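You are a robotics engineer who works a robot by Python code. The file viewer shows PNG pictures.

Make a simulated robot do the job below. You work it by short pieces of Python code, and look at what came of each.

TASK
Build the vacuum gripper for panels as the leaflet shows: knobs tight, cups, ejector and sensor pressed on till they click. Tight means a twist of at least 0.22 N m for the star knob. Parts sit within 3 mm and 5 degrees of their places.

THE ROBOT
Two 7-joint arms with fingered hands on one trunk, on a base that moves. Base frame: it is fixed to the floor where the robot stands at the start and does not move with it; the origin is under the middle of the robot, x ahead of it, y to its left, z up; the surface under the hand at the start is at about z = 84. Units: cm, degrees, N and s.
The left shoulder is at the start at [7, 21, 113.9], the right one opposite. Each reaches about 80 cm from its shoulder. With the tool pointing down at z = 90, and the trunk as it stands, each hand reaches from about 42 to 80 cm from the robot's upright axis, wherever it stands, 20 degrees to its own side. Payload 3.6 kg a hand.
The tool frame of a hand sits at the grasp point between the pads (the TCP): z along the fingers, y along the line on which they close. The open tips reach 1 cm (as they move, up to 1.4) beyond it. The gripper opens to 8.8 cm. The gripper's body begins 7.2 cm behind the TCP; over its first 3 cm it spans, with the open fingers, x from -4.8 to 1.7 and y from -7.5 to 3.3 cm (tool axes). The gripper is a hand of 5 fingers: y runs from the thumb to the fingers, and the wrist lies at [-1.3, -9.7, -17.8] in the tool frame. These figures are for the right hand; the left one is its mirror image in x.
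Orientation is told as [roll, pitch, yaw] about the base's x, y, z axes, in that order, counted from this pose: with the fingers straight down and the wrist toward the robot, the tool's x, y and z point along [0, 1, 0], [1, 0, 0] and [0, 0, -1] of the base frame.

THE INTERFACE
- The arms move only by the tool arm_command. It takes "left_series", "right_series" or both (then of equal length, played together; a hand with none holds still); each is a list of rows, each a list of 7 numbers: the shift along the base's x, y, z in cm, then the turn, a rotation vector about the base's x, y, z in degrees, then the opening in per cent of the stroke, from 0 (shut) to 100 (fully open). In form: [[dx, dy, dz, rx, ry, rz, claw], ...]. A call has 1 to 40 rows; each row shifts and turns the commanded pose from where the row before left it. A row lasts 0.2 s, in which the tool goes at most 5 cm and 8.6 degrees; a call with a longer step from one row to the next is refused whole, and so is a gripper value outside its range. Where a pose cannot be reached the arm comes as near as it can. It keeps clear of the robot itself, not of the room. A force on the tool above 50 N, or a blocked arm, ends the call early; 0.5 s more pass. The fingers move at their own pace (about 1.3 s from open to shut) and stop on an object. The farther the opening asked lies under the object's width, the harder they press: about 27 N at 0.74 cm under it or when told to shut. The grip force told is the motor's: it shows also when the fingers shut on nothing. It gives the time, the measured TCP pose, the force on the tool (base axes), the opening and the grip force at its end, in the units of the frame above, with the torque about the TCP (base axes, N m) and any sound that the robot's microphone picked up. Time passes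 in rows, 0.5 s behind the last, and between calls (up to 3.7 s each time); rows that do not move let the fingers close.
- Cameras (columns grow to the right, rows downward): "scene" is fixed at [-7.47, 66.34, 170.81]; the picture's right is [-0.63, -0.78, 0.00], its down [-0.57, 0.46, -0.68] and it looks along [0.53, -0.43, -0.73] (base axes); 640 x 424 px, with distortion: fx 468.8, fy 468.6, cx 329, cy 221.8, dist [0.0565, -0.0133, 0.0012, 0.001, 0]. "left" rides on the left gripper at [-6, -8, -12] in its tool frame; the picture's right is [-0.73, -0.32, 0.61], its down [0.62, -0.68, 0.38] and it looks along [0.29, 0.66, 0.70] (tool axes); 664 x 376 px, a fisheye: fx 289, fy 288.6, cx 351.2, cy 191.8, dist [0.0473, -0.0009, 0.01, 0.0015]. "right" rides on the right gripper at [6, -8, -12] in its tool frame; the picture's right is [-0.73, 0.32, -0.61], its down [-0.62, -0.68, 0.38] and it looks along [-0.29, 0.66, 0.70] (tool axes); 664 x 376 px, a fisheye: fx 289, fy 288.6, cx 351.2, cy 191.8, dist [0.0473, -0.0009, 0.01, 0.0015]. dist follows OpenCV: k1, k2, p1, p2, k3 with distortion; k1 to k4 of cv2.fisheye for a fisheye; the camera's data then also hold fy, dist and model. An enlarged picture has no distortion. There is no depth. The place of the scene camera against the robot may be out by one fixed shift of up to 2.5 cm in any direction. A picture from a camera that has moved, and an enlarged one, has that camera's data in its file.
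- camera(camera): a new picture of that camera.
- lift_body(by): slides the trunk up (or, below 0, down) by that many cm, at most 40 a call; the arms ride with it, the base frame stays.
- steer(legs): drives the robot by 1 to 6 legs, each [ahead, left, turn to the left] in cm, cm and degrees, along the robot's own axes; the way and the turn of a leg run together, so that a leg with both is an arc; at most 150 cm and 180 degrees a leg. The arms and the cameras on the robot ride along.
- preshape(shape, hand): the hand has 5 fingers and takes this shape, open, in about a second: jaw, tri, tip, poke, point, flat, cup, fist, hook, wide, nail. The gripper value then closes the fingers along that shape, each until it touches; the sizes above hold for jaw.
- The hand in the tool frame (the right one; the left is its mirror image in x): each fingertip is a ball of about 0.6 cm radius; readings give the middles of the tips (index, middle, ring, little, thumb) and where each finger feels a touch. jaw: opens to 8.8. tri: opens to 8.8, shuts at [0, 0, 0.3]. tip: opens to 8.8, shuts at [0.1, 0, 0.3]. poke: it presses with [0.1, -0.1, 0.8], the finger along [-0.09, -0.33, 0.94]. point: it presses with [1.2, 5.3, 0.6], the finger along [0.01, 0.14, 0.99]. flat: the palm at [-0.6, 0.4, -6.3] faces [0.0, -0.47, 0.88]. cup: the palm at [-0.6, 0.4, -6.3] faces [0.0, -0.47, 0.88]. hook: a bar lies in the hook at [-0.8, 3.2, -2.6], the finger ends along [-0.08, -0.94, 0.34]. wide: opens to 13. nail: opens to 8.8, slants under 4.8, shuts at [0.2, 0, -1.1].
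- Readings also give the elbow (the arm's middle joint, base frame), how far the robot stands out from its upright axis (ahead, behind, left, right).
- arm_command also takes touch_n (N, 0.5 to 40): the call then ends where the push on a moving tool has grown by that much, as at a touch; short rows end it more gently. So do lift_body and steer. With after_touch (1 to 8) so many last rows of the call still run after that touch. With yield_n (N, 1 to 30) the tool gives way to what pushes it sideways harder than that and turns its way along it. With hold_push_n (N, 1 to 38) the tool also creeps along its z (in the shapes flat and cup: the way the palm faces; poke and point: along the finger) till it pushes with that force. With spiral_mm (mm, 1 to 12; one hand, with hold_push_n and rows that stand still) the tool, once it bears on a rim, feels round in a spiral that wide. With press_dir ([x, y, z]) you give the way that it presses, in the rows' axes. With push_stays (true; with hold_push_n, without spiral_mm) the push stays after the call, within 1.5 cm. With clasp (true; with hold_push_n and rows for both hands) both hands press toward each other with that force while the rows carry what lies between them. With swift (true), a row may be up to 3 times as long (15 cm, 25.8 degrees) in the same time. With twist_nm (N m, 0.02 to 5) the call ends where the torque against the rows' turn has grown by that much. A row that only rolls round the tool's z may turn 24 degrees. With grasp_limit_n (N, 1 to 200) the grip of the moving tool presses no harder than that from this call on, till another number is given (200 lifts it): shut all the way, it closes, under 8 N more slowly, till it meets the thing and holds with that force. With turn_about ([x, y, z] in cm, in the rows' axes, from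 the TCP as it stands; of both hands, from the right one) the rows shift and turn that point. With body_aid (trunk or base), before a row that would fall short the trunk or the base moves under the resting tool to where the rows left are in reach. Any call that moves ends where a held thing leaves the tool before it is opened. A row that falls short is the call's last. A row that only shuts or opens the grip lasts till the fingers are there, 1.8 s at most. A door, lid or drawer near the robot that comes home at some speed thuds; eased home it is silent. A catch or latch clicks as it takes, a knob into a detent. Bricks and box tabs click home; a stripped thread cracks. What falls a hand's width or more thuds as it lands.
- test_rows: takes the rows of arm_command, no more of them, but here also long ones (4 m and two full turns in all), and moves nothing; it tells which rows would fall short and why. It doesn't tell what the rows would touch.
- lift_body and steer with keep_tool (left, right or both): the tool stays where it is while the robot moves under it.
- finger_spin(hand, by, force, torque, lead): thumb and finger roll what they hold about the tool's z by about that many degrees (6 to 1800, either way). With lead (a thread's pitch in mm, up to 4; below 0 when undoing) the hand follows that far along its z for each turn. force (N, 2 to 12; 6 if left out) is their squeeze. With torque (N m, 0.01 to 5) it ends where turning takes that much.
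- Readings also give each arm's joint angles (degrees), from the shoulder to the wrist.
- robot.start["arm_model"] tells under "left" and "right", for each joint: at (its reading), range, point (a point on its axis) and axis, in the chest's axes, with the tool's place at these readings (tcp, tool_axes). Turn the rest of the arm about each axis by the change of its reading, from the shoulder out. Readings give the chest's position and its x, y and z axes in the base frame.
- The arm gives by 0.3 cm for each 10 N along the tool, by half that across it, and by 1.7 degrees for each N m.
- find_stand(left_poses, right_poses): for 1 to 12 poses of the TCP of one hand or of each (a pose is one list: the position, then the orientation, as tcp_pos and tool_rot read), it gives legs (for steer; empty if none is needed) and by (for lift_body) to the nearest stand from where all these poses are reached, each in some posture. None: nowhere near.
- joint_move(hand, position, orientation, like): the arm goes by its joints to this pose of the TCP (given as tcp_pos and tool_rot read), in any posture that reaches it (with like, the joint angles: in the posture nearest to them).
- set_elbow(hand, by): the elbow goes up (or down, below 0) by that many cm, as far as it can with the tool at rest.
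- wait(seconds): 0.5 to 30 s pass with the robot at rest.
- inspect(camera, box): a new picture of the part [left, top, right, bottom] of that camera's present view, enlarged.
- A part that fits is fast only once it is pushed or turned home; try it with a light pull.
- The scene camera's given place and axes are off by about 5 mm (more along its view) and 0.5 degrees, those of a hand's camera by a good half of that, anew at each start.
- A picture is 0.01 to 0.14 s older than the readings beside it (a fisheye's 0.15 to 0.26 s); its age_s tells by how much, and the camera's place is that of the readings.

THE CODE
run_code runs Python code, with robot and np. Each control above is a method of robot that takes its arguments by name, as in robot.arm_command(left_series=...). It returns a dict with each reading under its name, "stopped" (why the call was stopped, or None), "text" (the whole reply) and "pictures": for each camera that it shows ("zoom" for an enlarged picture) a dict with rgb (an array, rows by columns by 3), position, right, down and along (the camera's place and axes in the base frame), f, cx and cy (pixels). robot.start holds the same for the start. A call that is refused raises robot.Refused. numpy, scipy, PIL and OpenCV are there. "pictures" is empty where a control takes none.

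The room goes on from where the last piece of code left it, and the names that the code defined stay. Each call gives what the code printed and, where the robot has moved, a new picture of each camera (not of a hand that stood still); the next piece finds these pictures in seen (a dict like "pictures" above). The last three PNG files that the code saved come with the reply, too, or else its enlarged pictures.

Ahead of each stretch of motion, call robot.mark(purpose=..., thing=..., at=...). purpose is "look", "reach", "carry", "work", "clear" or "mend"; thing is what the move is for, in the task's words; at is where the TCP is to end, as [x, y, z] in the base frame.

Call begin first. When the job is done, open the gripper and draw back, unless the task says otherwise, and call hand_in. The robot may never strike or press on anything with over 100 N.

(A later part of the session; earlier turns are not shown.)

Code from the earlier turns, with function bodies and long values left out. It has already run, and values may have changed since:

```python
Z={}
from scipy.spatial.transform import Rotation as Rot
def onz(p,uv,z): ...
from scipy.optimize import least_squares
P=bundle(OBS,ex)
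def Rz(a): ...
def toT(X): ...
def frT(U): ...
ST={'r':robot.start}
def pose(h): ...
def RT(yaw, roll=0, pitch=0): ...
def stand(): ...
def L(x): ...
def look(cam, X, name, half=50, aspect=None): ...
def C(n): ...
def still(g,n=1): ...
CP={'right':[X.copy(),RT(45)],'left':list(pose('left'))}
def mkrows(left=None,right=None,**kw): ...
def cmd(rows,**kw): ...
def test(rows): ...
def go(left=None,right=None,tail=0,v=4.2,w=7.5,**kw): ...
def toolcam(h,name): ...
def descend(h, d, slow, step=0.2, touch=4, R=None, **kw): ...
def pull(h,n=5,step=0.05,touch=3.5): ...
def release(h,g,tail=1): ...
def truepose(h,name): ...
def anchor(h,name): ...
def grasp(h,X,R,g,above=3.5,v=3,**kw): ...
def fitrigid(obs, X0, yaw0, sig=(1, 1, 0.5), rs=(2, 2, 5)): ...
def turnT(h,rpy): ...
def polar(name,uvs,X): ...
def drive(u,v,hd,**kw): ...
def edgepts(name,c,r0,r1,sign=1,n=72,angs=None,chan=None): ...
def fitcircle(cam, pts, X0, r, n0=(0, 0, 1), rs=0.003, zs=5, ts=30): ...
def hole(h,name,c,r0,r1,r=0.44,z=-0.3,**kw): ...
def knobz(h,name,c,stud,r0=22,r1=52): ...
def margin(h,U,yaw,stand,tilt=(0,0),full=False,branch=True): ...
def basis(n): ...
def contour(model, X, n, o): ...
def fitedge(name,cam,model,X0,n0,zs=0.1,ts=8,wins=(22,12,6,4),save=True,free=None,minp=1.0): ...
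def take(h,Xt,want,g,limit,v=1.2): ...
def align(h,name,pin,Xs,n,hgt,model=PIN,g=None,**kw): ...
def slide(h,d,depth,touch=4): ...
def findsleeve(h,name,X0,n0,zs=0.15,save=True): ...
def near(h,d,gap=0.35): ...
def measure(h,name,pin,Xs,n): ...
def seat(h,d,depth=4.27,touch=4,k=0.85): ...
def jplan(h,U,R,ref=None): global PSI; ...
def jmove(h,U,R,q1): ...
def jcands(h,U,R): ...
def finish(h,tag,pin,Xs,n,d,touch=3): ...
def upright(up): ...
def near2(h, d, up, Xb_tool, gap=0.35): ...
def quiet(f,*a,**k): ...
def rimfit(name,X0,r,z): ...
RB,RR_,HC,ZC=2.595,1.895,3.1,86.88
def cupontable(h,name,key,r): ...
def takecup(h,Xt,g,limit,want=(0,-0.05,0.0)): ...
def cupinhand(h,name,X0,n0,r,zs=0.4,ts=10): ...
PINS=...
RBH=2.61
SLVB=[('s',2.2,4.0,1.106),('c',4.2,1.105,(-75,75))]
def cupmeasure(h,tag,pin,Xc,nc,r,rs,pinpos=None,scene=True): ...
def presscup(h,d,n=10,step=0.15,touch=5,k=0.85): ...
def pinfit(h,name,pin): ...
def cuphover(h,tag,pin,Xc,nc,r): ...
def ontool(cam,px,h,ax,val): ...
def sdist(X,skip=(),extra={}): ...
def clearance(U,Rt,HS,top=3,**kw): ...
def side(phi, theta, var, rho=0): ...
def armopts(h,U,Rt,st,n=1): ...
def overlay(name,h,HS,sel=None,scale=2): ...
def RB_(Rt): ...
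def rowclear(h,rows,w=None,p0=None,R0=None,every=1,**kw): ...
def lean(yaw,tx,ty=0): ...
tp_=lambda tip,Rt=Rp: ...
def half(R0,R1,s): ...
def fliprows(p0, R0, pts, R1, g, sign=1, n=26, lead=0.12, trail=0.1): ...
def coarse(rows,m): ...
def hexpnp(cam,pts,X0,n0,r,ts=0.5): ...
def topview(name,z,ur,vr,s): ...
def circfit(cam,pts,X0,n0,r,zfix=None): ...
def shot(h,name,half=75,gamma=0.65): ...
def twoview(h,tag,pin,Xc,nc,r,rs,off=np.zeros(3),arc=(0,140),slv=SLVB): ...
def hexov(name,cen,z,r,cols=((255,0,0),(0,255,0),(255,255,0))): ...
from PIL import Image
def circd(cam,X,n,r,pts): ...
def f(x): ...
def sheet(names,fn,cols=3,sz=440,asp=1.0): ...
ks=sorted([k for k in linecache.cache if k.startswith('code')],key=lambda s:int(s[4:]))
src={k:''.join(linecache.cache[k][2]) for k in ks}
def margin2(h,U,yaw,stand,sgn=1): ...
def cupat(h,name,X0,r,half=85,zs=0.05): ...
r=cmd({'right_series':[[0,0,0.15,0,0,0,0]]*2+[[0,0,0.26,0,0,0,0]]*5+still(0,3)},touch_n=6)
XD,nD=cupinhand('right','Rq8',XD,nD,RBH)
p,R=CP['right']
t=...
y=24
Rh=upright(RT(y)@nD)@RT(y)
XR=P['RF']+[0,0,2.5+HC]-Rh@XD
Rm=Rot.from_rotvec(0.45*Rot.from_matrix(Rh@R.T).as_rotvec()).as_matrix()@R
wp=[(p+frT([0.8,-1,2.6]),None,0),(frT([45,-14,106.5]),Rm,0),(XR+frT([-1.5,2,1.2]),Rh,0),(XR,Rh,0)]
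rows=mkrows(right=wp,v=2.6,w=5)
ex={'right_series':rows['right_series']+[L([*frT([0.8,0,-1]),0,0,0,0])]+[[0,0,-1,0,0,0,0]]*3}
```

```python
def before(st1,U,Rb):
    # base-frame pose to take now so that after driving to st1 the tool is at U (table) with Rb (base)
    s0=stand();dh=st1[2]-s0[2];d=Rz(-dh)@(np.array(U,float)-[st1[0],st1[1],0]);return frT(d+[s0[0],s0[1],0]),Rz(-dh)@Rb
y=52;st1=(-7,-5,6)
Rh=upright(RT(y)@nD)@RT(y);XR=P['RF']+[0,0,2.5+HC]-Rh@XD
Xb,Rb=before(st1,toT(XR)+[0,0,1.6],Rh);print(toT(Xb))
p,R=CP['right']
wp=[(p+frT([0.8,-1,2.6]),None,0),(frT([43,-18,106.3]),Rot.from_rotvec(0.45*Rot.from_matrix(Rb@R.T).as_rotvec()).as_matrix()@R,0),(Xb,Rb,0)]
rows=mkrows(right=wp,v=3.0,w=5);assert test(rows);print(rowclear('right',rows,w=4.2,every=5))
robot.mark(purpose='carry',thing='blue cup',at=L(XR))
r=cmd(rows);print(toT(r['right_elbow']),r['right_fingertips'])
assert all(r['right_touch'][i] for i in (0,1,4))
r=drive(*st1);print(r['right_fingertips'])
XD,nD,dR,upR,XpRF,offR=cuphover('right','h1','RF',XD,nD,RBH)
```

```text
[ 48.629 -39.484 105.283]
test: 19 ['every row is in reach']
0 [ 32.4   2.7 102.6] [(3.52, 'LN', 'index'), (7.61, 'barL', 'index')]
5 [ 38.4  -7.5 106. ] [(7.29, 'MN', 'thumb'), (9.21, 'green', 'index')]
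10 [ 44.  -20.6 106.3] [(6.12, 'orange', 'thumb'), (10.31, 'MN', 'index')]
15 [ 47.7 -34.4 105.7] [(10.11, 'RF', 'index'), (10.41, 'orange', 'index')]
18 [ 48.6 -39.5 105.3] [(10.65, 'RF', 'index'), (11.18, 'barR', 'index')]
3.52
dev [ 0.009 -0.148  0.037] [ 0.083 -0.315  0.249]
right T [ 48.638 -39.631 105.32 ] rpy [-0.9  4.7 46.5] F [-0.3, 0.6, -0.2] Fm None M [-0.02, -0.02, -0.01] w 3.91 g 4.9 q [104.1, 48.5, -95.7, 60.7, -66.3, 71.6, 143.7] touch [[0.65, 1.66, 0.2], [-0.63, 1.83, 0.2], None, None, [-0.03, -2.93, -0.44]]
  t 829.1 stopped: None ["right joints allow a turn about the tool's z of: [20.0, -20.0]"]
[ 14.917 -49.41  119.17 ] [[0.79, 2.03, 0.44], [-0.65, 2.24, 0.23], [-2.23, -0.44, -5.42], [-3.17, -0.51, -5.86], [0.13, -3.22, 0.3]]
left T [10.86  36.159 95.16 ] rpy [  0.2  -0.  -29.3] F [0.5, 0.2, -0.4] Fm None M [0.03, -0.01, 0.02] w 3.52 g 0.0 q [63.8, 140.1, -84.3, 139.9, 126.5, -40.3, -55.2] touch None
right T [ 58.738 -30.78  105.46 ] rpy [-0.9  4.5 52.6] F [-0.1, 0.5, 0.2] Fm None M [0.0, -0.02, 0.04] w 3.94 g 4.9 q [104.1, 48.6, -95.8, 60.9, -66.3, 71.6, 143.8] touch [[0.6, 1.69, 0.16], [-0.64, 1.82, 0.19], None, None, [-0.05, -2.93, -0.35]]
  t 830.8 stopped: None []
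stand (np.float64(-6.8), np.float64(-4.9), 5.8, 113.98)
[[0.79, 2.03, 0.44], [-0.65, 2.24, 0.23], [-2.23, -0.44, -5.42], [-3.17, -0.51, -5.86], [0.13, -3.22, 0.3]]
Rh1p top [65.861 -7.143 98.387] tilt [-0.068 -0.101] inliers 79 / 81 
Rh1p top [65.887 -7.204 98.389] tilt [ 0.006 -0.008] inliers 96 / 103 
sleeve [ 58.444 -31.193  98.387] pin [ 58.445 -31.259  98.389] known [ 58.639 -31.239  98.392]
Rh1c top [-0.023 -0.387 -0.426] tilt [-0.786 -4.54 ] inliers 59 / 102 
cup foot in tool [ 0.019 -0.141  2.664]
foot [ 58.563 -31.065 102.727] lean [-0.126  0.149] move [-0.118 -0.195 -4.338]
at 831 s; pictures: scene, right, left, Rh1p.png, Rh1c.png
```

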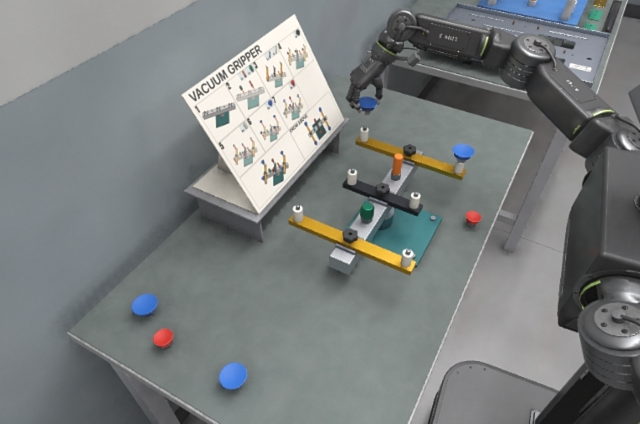

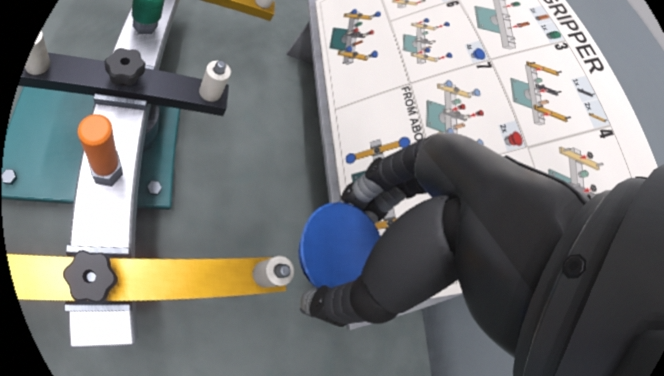

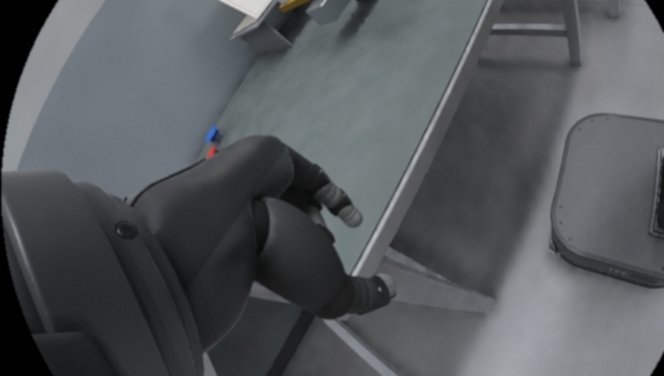

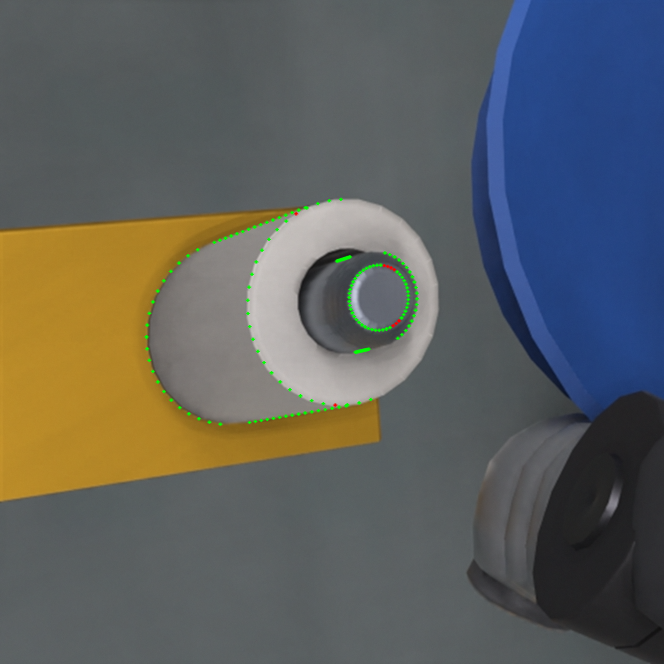

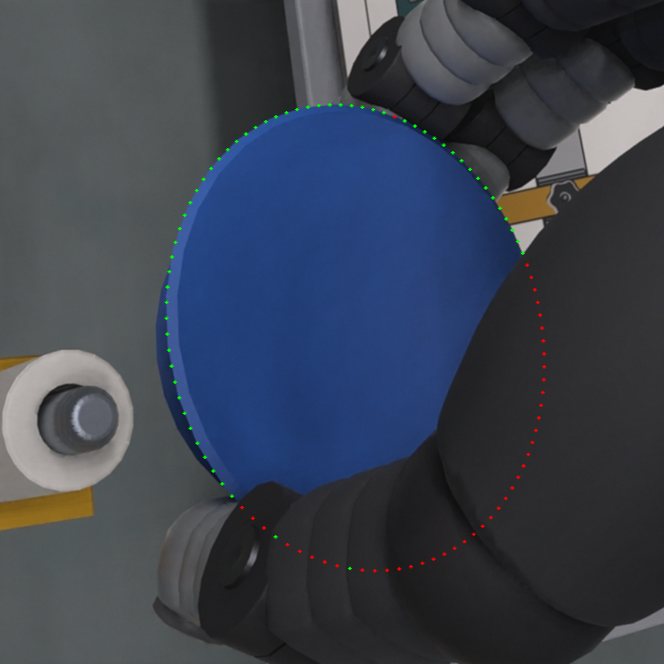

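```python
p=CP['right'][0];tgt=p+dR+[0,0,0.45]
go(right=[(p+(tgt-p)*[1,1,.55],None,None),(tgt,None,None)],v=1.0,tail=1)
XD,nD,dR,upR=twoview('right','h2','RF',XD,nD,RBH,RB,offR,arc=(0,200))
```

```text
test: 8 ['every row is in reach']
dev [ 0.082  0.133 -0.272] [-0.193  0.054 -0.1  ]
right T [ 58.703 -30.841 101.3  ] rpy [-0.9  4.7 52.5] F [0.6, -0.4, -0.7] Fm None M [0.01, 0.01, 0.04] w 3.71 g 4.7 q [100.2, 50.5, -96.2, 63.9, -67.0, 67.0, 143.4] touch [[0.68, 1.69, 0.16], [-0.55, 1.76, 0.29], None, None, [-0.03, -2.82, -0.54]]
  t 832.7 stopped: None ["right joints allow a turn about the tool's z of: [20.0, -20.0]"]
Sh2 top [ 65.774  -6.848 101.998] tilt [0.081 0.918] inliers 53 / 56 
hand [-0.181 -0.018  3.607] scene [-0.198  0.257  3.607] dz -0.18 left over 0.05
Rh2 top [ 65.918  -7.221 101.814] tilt [0.164 0.885] inliers 54 / 102 
rim z 101.81 lean [0.483 0.76 ] move [ 0.109 -0.048 -0.323] in hand [-0.06  -0.311 -0.388]
at 833 s; pictures: scene, right, Sh2.png, Rh2.png
```

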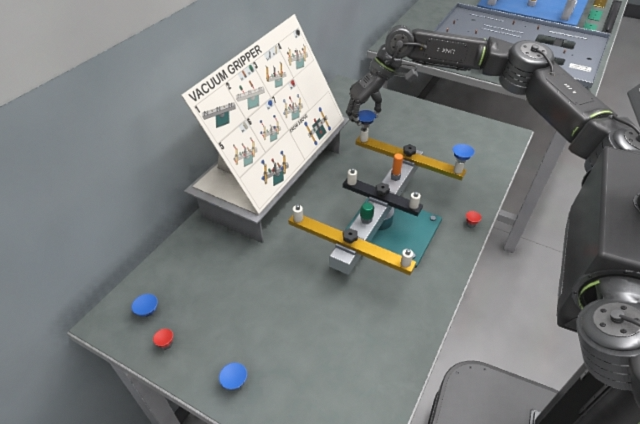

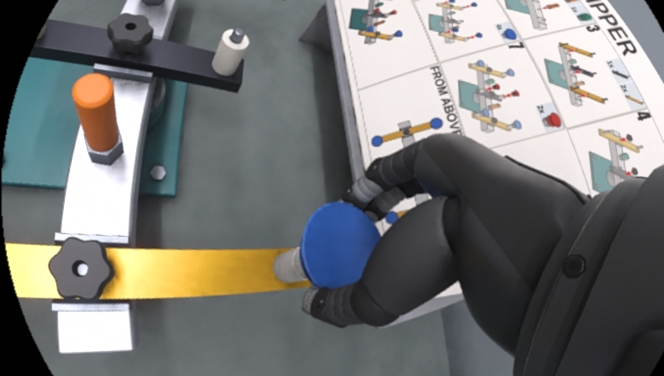

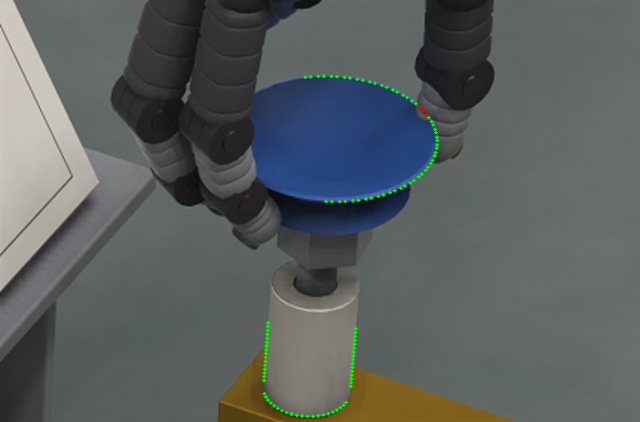

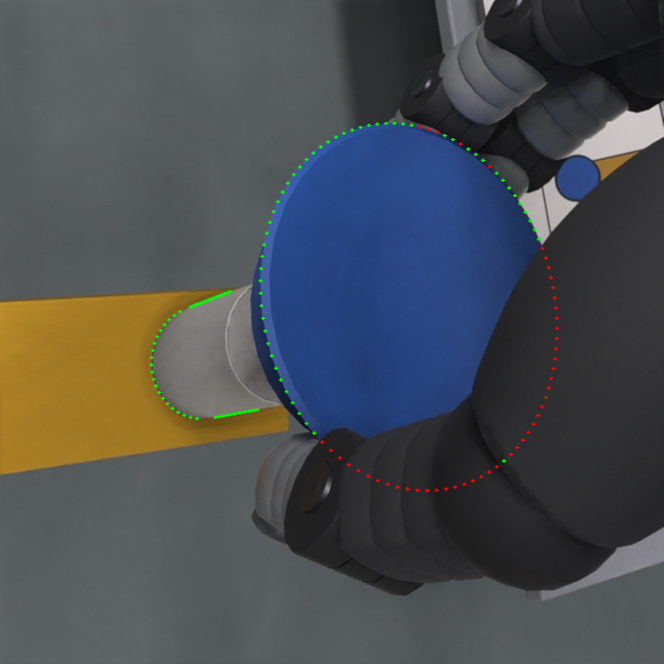

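```python
robot.mark(purpose='work',thing='blue cup',at=L(pose('right')[0]-[0,0,1.2]))
r=presscup('right',dR,n=9,touch=4,k=1.0);print(r['right_fingertips'])
XD,nD,dR,upR=twoview('right','h3','RF',XD,nD,RBH,RB,offR,arc=(0,200))
```

```text
dev [ 0.034  0.003 -0.024] [-0.118  0.136  0.017]
right T [ 58.786 -30.982 100.13 ] rpy [-0.8  4.7 52.6] F [-0.9, 1.0, 1.3] Fm None M [0.04, 0.02, 0.0] w 3.7 g 4.8 q [98.6, 50.4, -96.1, 63.5, -67.0, 65.8, 142.5] touch [[0.61, 1.71, 0.19], [-0.56, 1.72, 0.24], None, None, [-0.03, -2.92, -0.49]]
  t 835.4 stopped: None ["right joints allow a turn about the tool's z of: [20.0, -20.0]"]
hand went past the tip by 0.85
[[0.79, 2.03, 0.44], [-0.65, 2.24, 0.23], [-2.23, -0.44, -5.42], [-3.17, -0.51, -5.86], [0.09, -3.19, 0.24]]
Sh3 top [ 66.224  -7.178 100.544] tilt [1.374 0.025] inliers 53 / 56 
hand [ 0.183 -0.16   2.152] scene [ 0.094 -0.199  2.152] dz 0.03 left over 0.08
Rh3 top [ 66.082  -7.158 100.578] tilt [ 2.55  -0.726] inliers 58 / 102 
rim z 100.58 lean [ 2.095 -1.625] move [-0.004  0.008  0.912] in hand [-0.122 -0.302 -0.379]
at 835 s; pictures: scene, right, Sh3.png, Rh3.png
```

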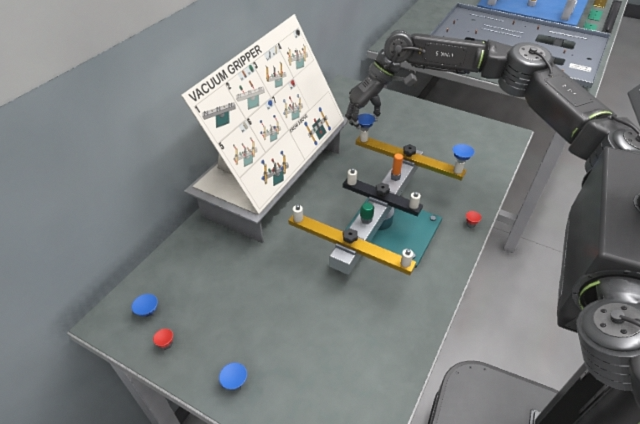

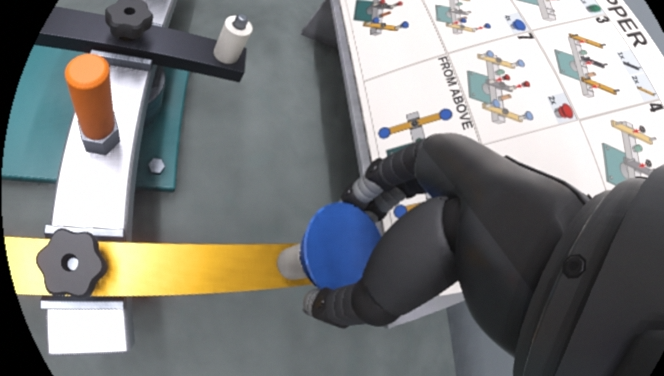

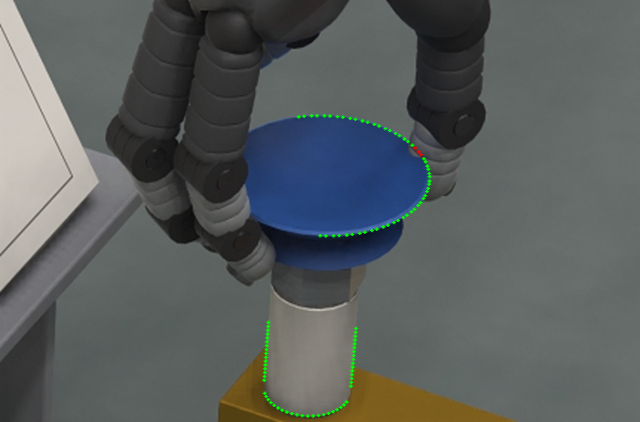

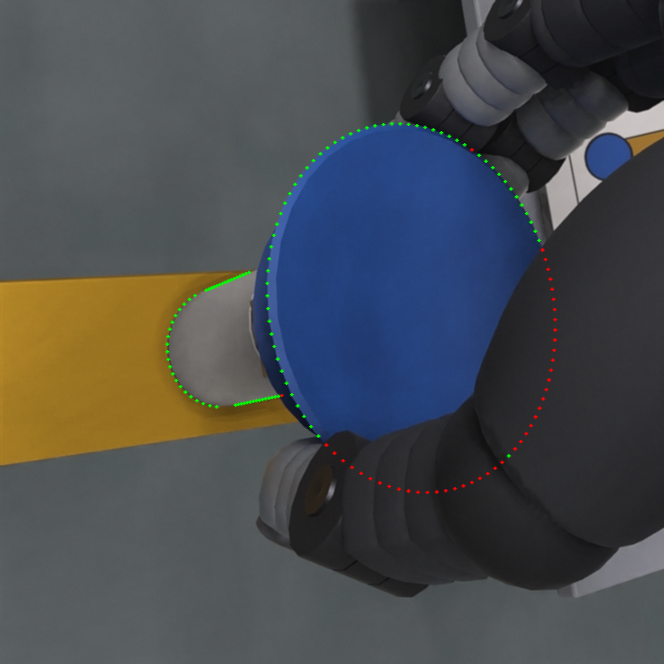

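```python
look('scene',P['RF']+[0,0,0.2],'Sh4',19);look('scene',P['RN']+[0,0,0.2],'Sh5',21)
for n in ('Sh4','Sh5'):
    print(Z[n]['rgb'].shape,Z[n]['f'])
    Image.fromarray(np.clip((Z[n]['rgb']/255.)**0.7*280,0,255).astype(np.uint8)).resize((1280,int(1280*Z[n]['rgb'].shape[0]/640)),Image.LANCZOS).save(n+'.png')
look('right',P['RF']-[0,0,0.8],'Rh4',32);Image.fromarray(np.clip((Z['Rh4']['rgb']/255.)**0.7*280,0,255).astype(np.uint8)).save('Rh4.png')
print(SLVB,PINS)
```

```text
(422, 640, 3) 7197.3
(422, 640, 3) 7068.7
[('s', 2.2, 4.0, 1.106), ('c', 4.2, 1.105, (-75, 75))] [('c', 0, 0.355, (-110, 110)), ('s', 0.45, 0.8, 0.49), ('c', 0.88, 1.1, (-100, 100)), ('s', 1.1, 4.0, 1.106), ('c', 4.2, 1.105, (-75, 75))]
at 835 s; pictures: Sh4.png, Sh5.png, Rh4.png
```

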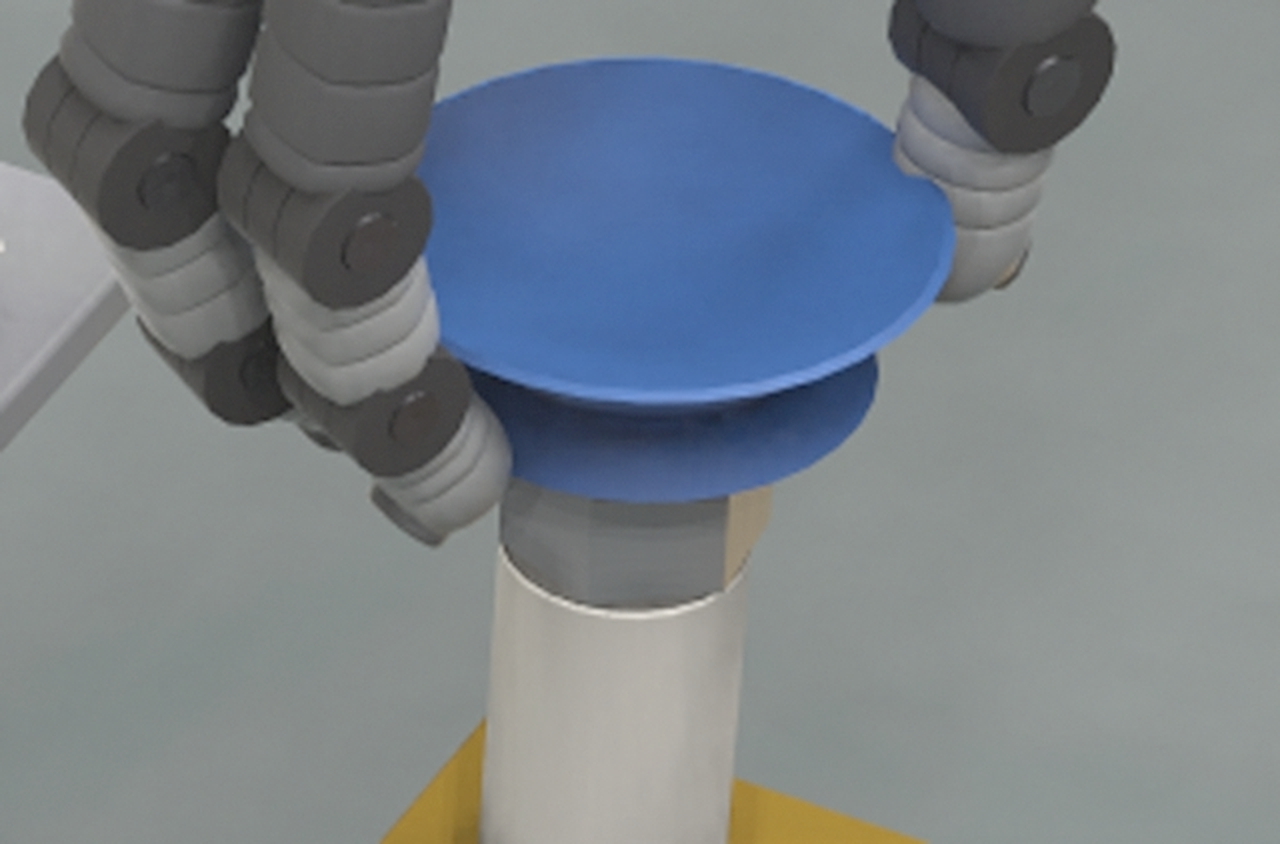

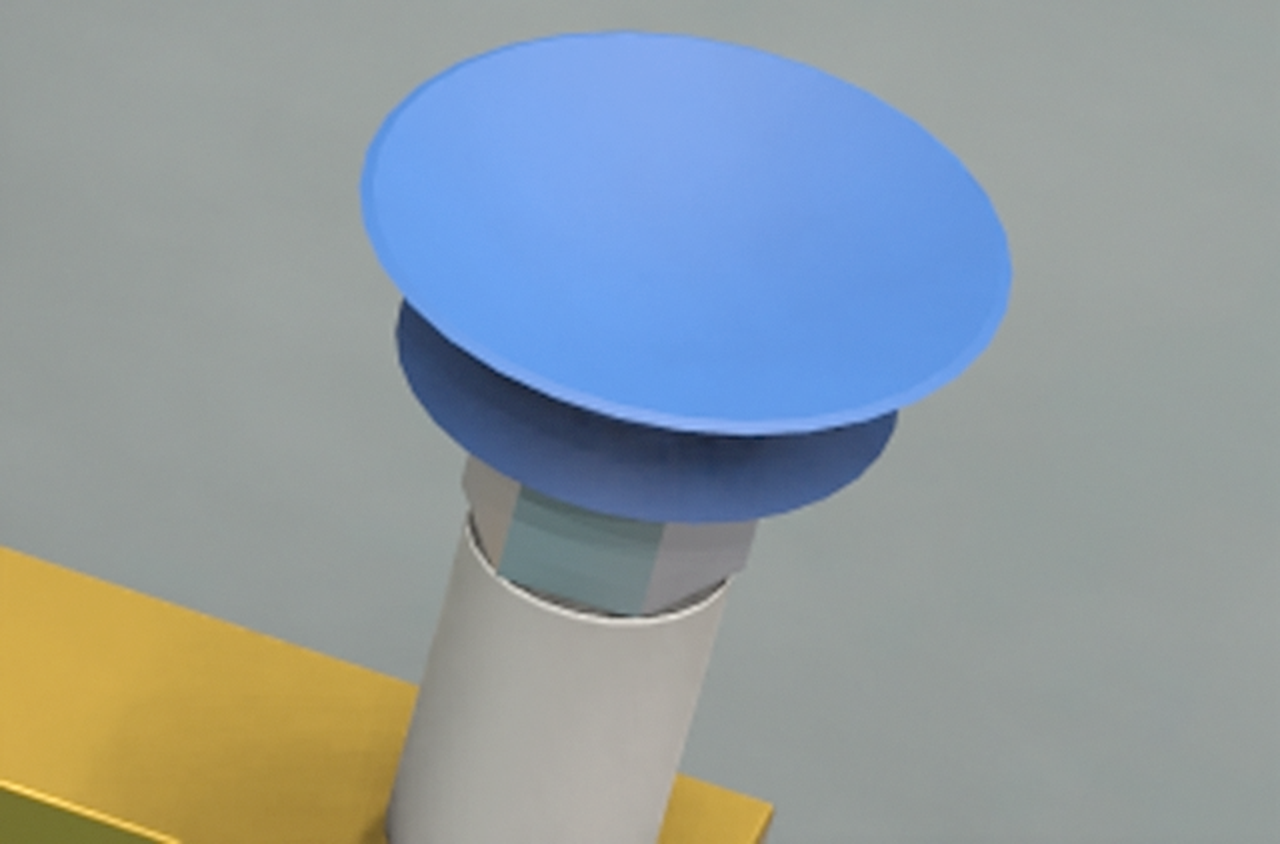

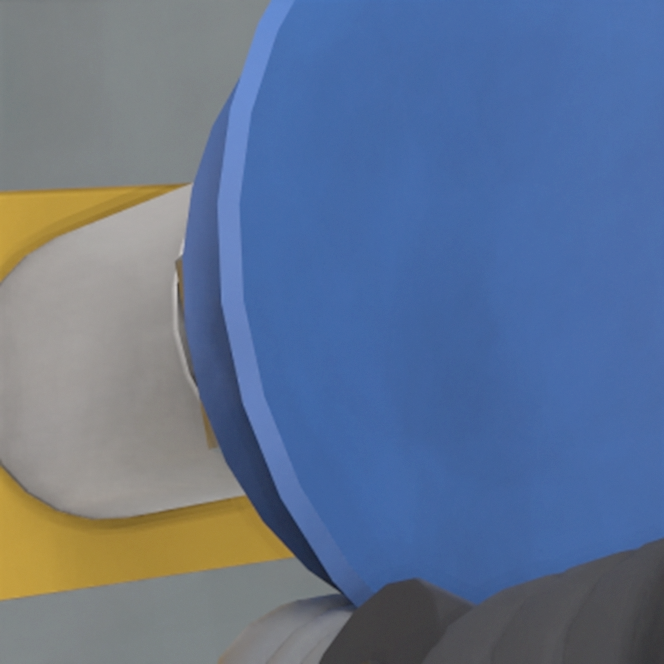

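```python
def slv(name,pin):
    return quiet(fitedge,name,C(name),[('s',1.3,4.0,1.106),('c',0.88,1.1,(-80,80))],P[pin],(0,0,1),zs=0.01,ts=0.05,wins=(14,8,5,4),save=False)[0]
for name,pin,pts in (('Sh4','RF',[(500,540),(588,603),(725,588),(768,520)]),('Sh5','RN',[(462,482),(497,573),(642,614),(745,568)])):
    cam=C(name);Xs=slv(name,pin);pts=np.array(pts)/2-0.25
    for z in (97.52,97.62):
        Q=np.array([toT(onz(cam,q,z))[:2] for q in pts])-toT(Xs)[:2]
        def f(x): a=np.radians(x[2]+60*np.arange(4));return (Q-(x[:2]+x[3]*np.c_[np.cos(a),np.sin(a)])).ravel()
        o=least_squares(f,[0,0,20,1.2]);print(name,z,'sleeve',toT(Xs),'hex centre',o.x[:2].round(2),'spin',round(o.x[2]%60,1),'r',round(o.x[3],3),o.fun.round(2))
print(toT(offR))
cam=C('Sh5');Xs=slv('Sh5','RN')
X,n=fitedge('Sh5',cam,[('c',0,RB,(0,360)),('c',0,RB,(3,363))],Xs+[0,0,2.3],(0,0,1),zs=0.002,ts=3,wins=(14,8,5,4),save=False);print('RN rim-sleeve',toT(X-Xs),np.degrees(toT(n)))
X2,n2=fitedge('Sh5',cam,[('c',0,2.05,(-85,85)),('c',0,2.05,(-82,88))],Xs+[0,0,0.95],(0,0,1),zs=1,ts=0.01,wins=(24,14,8,5,4),free=1);print(toT(X2-Xs))
```

```text
Sh4 97.52 sleeve [ 58.672 -31.162  98.391] hex centre [-0.02 -0.12] spin 37.3 r 1.174 [ 0.    0.02  0.02  0.01  0.01 -0.06 -0.04  0.03]
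Sh4 97.62 sleeve [ 58.672 -31.162  98.391] hex centre [-0.07  0.01] spin 37.3 r 1.172 [ 0.    0.02  0.02  0.01  0.01 -0.06 -0.04  0.03]
Sh5 97.52 sleeve [ 32.205 -31.091  98.393] hex centre [ 0.03 -0.1 ] spin 2.4 r 1.186 [ 0.01  0.01  0.02 -0.   -0.01 -0.04 -0.02  0.03]
Sh5 97.62 sleeve [ 32.205 -31.091  98.393] hex centre [0.01 0.03] spin 2.4 r 1.184 [ 0.01  0.01  0.02 -0.   -0.01 -0.04 -0.02  0.03]
[ 0.001 -0.067  0.002]
Sh5 top [ 41.472 -16.798 100.693] tilt [ 0.147 -0.099] inliers 102 / 102 
RN rim-sleeve [0.008 0.036 2.3  ] [ 0.099 -0.147 57.296]
Sh5 top [ 41.449 -16.751  99.342] tilt [0. 0.] inliers 48 / 48 [-0.03  -0.029]
[0.005 0.088 0.948]
at 835 s; pictures: Sh5.png
```

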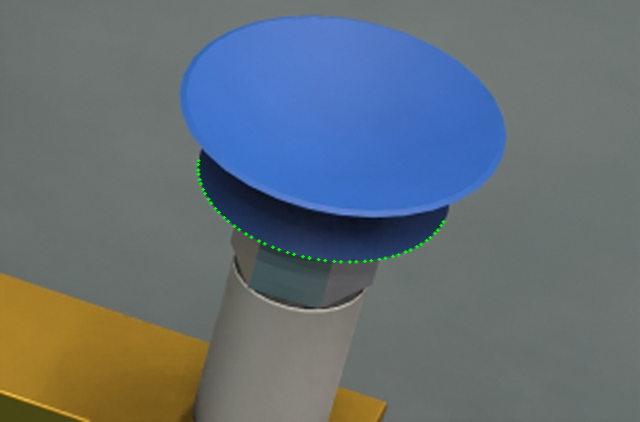

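```python
look('scene',frT([45.47,-5.63,93]),'Sv3',14);look('scene',frT([45.45,-22.55,93]),'Sv4',14)
for n in ('Sv3','Sv4'):
    Image.fromarray(np.clip((Z[n]['rgb']/255.)**0.9*265,0,255).astype(np.uint8)).resize((1280,int(1280*Z[n]['rgb'].shape[0]/640)),Image.LANCZOS).save(n+'.png')
im=np.vstack([Z['Sq5']['rgb'],Z['Sq3']['rgb']]);Image.fromarray(np.clip((Z['Sq5']['rgb']/255.)**0.8*270,0,255).astype(np.uint8)).resize((1280,844),Image.LANCZOS).save('Sq5.png')
```

```text
at 835 s; pictures: Sv3.png, Sv4.png, Sq5.png
```

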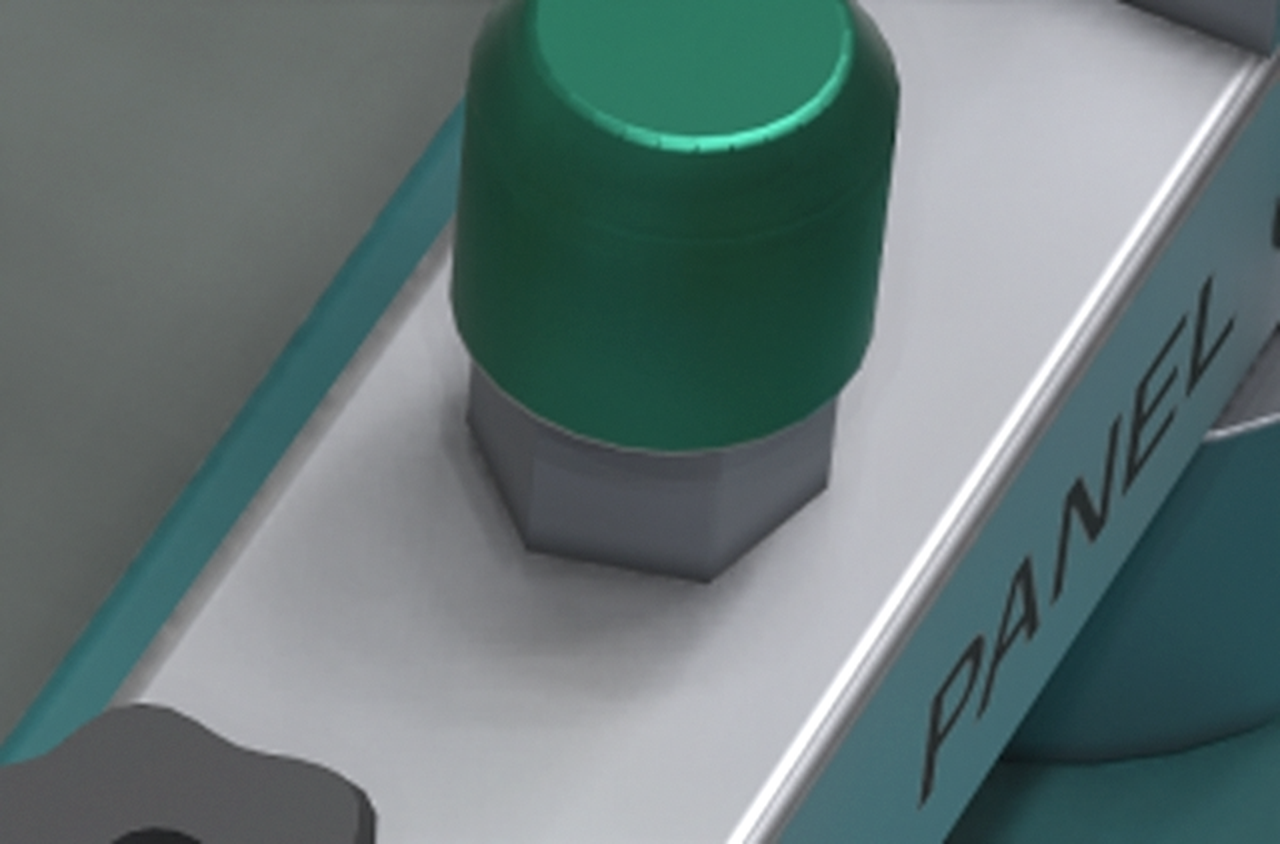

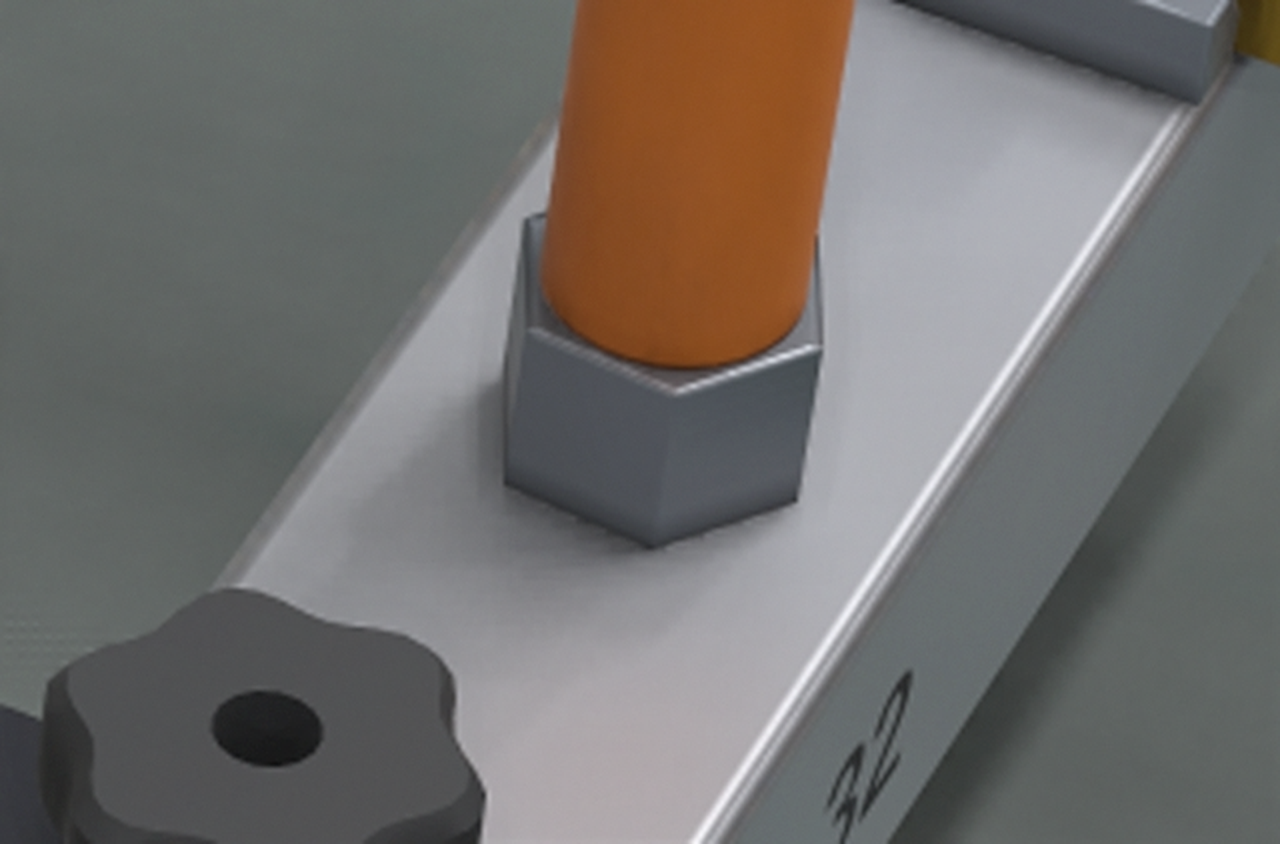

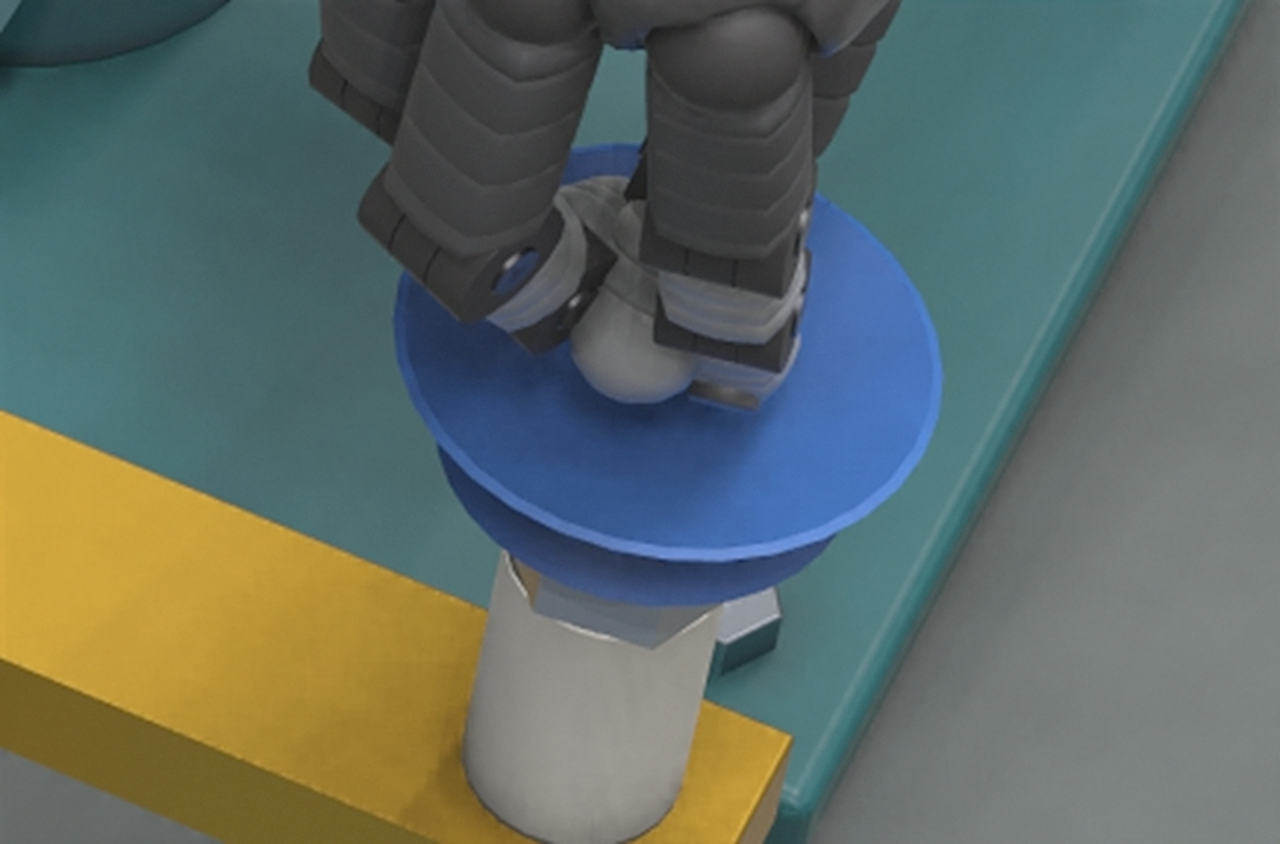

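```python
for k in ks:
    s=src[k]
    if any(t in s for t in ("'Rc3'","'Rc4'","'c5'","'c6'","'c7'","'c8'","'c9'","'Rc5'","'Rc6'","'Rc7'","'Rc8'","'Rc9'","'d3'","'Ld2'","'Ld1'")) and int(k[4:])<200:
        s2=s
        if 'def ' in s: 
            s2='\n'.join(l for l in s.split('\n') if not l.startswith(('def ','    ')))
        print('#####',k);print(s2[:1100])
```

```text
##### code145
pL,RL=CP['left'];pR,RR=CP['right'];R2=RT(-62);R1=RT(65)
XL=P['MN']+[0,0,1.6+3.35]-R2@XsL;XR=P['RN']+[0,0,2.4+HC]-R1@XcR
robot.mark(purpose='carry',thing='white sleeve and blue cup',at=L(XL))
r=go(left=[(pL+[0,0,3.0],RL,None),(pL+frT([0.3,-0.8,12.5]),None,None),(frT([29.5,5,103.8]),None,None),(XL+frT([-1.5,4,1.5]),R2,None),(XL,R2,None)],
     right=[(pR+[0,0,3.0],RR,None),(pR+frT([0.2,1.0,11]),None,None),(XR+frT([-0.9,-6,0.0]),R1,None),(XR,R1,None)],v=3.0,tail=1)
XsL,nL,dL,upL=measure('left','Lm1','MN',XsL,nL)
look('right',pose('right')[0]-[0,0,3.0],'Rc3',110);handcam('right','Rc3')
XcR,ncR=cupinhand('right','Rc3',XcR,ncR,RB)
look('scene',pose('right')[0]-[0,0,3],'Sc3',30);Image.fromarray(Z['Sc3']['rgb']).save('Sc3.png')

##### code146
robot.mark(purpose='carry',thing='white sleeve',at=L(P['MN']+[0,0,3.35-4.27-0.88]))
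near('left',dL)
XsL,nL,dL,upL=measure('left','Lm1a','MN',XsL,nL)
look('right',pose('right')[0]-[0,0,0.5],'Rc4',70);handcam('right','Rc4')
XcR,ncR=cupinhand('right','Rc4',[0.27,-0.28,-0.14],[0,0,-1.],RB)
look('left',pose('right')[0]-[0,0,3.5],'Lc4',40);Image.fromarray(Z['Lc4']['rgb']).save('Lc4.png')

##### code148
robot.mark(purpose='clear',thing='white sleeve',at=L(CP['left'][0]+[0,0,4]))
cmd({'left_series':still(44,1)})
P['blueD']=frT([36.12,15.51,ZC]);T['blueD']=toT(P['blueD'])
pL,RL=CP['left'];R2=RT(-50);XL=P['blueD']+[0,0,4.0]
robot.mark(purpose='reach',thing='blue cup',at=L(XL))
r=go(left=[(pL+[0,0,3.0],RL,44),(pL+frT([-0.3,3,5.2]),None,50),(frT([36,8,102]),R2,75),(XL+frT([0,-0.5,5]),R2,95),(XL,R2,100)],v=3.5,tail=1)
r=upd(robot.preshape(shape='tri',hand='left'));GR['left']=100;show(r,'left')
look('left',P['blueD']-[0,0,0.8],'Ld1',70);handcam('left','Ld1');XtL=cupontable('left','Ld1','blueD',RB)
PINS=[('c',0,0.355,(-110,110)),('s',0.45,0.8,0.49),('c',0.88,1.1,(-100,100)),('s',1.1,4.0,1.106),('c',4.2,1.105,(-75,75))]
look('right',P['RN']-[0,0,1.0],'Rp1',45);handcam('right','Rp1')
Xp,_=fitedge('Rp1',C('Rp1'),PINS,P['RN'],(0,0,1),zs=0.01,ts=0.05,wins=(14,8,5,4));print(toT(Xp),T['RN'])
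look('scene',P['RN']+[0,0,2],'Sp1',24);Image.fromarray(Z['Sp1']['rgb']).save('Sp1.png')

##### code149
PTOP=[('c',0,0.33,(0,360)),('c',0.12,0.455,(110,250)),('s',0.45,0.8,0.49)]
Xp,_=fitedge('Rp1',C('Rp1'),PTOP,onz(C('Rp1'),(391,286),98.39),(0,0,1),zs=0.01,ts=0.05,wins=(6,4,3),free=0.05);print('pin',toT(Xp),T['RN'])
look('right',pose('right')[0]-[0,0,0.5],'Rc5',70);handcam('right','Rc5')
XcR,ncR=cupinhand('right','Rc5',XcR,ncR,RB)
pt,Rt=truepose('right','Rc5');top=pt+Rt@XcR;up=Rt@ncR;foot=top-HC*up;print('foot',toT(foot),'lean',np.degrees(toT(up))[:2],'move',toT(Xp-foot))
look('scene',P['RN']+[0,0,3.2],'Sp1',27);cs=C('Sp1')
Xq,_=fitedge('Sp1',cs,PINS[2:4],P['RN'],(0,0,1),zs=0.01,ts=0.05,wins=(14,8,5,4),save=False)
Xr,nr=fitedge('Sp1',cs,[('c',0,RB,(0,360))],top+Xq-Xp,up,zs=0.01,ts=3,wins=(20,10,5,4))
print('scene: pin',toT(Xq),'rim',toT(Xr),'lean',np.degrees(toT(nr))[:2],'move',toT(Xq-(Xr-HC*nr)))
im=np.array(Image.open('Sp1.png'));a_,b_=basis(nr)
for t_ in np.linspace(0,2*np.pi,60): 
    q=projN(cs,(Xr-HC*nr+1.27*(np.cos(t_)*a_+np.sin(t_)*b_))[None])[0];cv2.circle(im,(int(round(q[0])),int(round(q[1]))),1,(255,255,0),-1)
Image.fromarray(im).resize((1280,844)).save('Sp1.png')

##### code150
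RBH=2.61
SLVB=[('s',2.2,4.0,1.106),('c',4.2,1.105,(-75,75))]
XcR,ncR=quiet(cupinhand,'right','Rc5',XcR,ncR,RBH);pt,Rt=truepose('right','Rc5');up=Rt@ncR;foot=pt+Rt@XcR-HC*up;XpRN=Xp.copy();d=XpRN-foot;print(XcR,toT(d),np.degrees(toT(up)))
robot.mark(purpose='carry',thing='blue cup',at=L(P['RN']+[0,0,HC-0.3+0.4]))
near2('right',d,up,XcR-HC*ncR,gap=0.4)
XcR,ncR,dR,upR=cupmeasure('right','c6','RN',XcR,ncR,RBH,RB,XpRN)

##### code151
robot.mark(purpose='work',thing='blue cup',at=L(pose('right')[0]-[0,0,1.15]))
r=presscup('right',frT([0.0,0.08,-0.28]))
XcR,ncR,dR,upR=cupmeasure('right','c7','RN',XcR,ncR,RBH,RB,XpRN)

##### code152
robot.mark(purpose='work',thing='blue cup',at=L(pose('right')[0]-[0,0,0.4]))
dd=frT([0,-0.1,0])
r=cmd({'right_series':[L([dd[0],dd[1],0,0,0,0,0])]+still(0,2)+[[0,0,-0.1,0,0,0,0]]*5},grasp_limit_n=26,touch_n=9);print(r['right_fingertips'])
XcR,ncR,dR,upR=cupmeasure('right','c8','RN',XcR,ncR,RBH,RB,XpRN)

##### code153
robot.mark(purpose='work',thing='blue cup',at=L(pose('right')[0]+[0,0,0.2]))
r=pull('right',n=7,touch=5.5)
XcR,ncR,dR,upR=cupmeasure('right','c9','RN',XcR,ncR,RBH,RB,XpRN)

##### code154
robot.mark(purpose='clear',thing='blue cup',at=L(frT([27,-54,106])))
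cmd({'right_series':still(80,1)},grasp_limit_n=12)
pR,RR=CP['right']
go(right=[(pR+[0,0,3.0],None,82),(pR+frT([-1,-5,6.0]),RT(62),82),(frT([27,-54,106]),RT(50),82)],v=3.5)
XtL=cupontable('left','Ld1','blueD',RBH)
robot.mark(purpose='reach',thing='blue cup',at=L(P['blueD']))
takecup('left',XtL,76,12,want=(-0.12,-0.15,-0.05))
look('left',pose('left')[0],'Ld2',75);handcam('left','Ld2')
XcL,ncL=cupinhand('left','Ld2',[-0.2,-0.25,-0.1],[0,0,-1.],RBH)

##### code155
pL,RL=CP['left'];R2=RT(-58);XL=P['LN']+[0,0,2.5+HC]-R2@np.array([-0.15,-0.1,-0.35])
robot.mark(purpose='carry',thing='blue cup',at=L(XL))
r=go(left=[(pL+[0,0,3.0],RL,None),(pL+frT([-0.3,-0.6,11]),None,None),(XL+frT([1.8,6,0.0]),R2,None),(XL,R2,None)],v=2.8,tail=1);print(r['left_fingertips'])
XcL,ncL,dL,upL,XpLN,offL=cuphover('left','d3','LN',XcL+[0,-0.1,-0.15],ncL,RBH)
at 835 s; pictures: none, as the robot has not moved
```

```python
robot.mark(purpose='work',thing='blue cup',at=L(pose('right')[0]-[0,0,0.4]))
r=cmd({'right_series':still(0,2)+[[0,0,-0.1,0,0,0,0]]*6},grasp_limit_n=24,touch_n=9);print(r['right_fingertips']);print([l for l in r['text'].split('\n') if 'heard' in l])
XD,nD,dR,upR=twoview('right','h6','RF',XD+[0,0,-0.3],nD,RBH,RB,offR,arc=(0,200))
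```

```text
dev [0.15  0.233 0.142] [0.008 0.075 0.013]
right T [ 58.911 -30.752  99.69 ] rpy [-0.8  4.6 52.6] F [0.6, 3.4, 2.6] Fm None M [0.08, -0.02, 0.03] w 3.06 g 24.0 q [98.2, 50.5, -96.2, 63.9, -67.1, 65.1, 142.6] touch [[0.59, 1.5, 0.12], [-0.64, 1.54, 0.09], None, None, [0.01, -2.5, -0.73]]
  t 837.2 stopped: None ["right joints allow a turn about the tool's z of: [20.0, -20.0]"]
[[0.72, 1.68, 0.25], [-0.8, 1.89, 0.29], [-2.03, -0.45, -5.46], [-3.17, -0.51, -5.86], [-0.06, -2.34, 0.3]]
[]
Sh6 top [ 66.396  -6.666 100.761] tilt [2.059 2.562] inliers 28 / 56 
hand [0.343 0.092 2.369] scene [0.462 0.235 2.369] dz -0.11 left over 0.09
Rh6 top [ 66.35   -6.786 100.652] tilt [4.727 6.378] inliers 51 / 102 
rim z 100.65 lean [6.765 4.155] move [-0.103  0.05   0.811] in hand [-0.197 -0.187 -0.933]
at 837 s; pictures: scene, right, Sh6.png, Rh6.png
```

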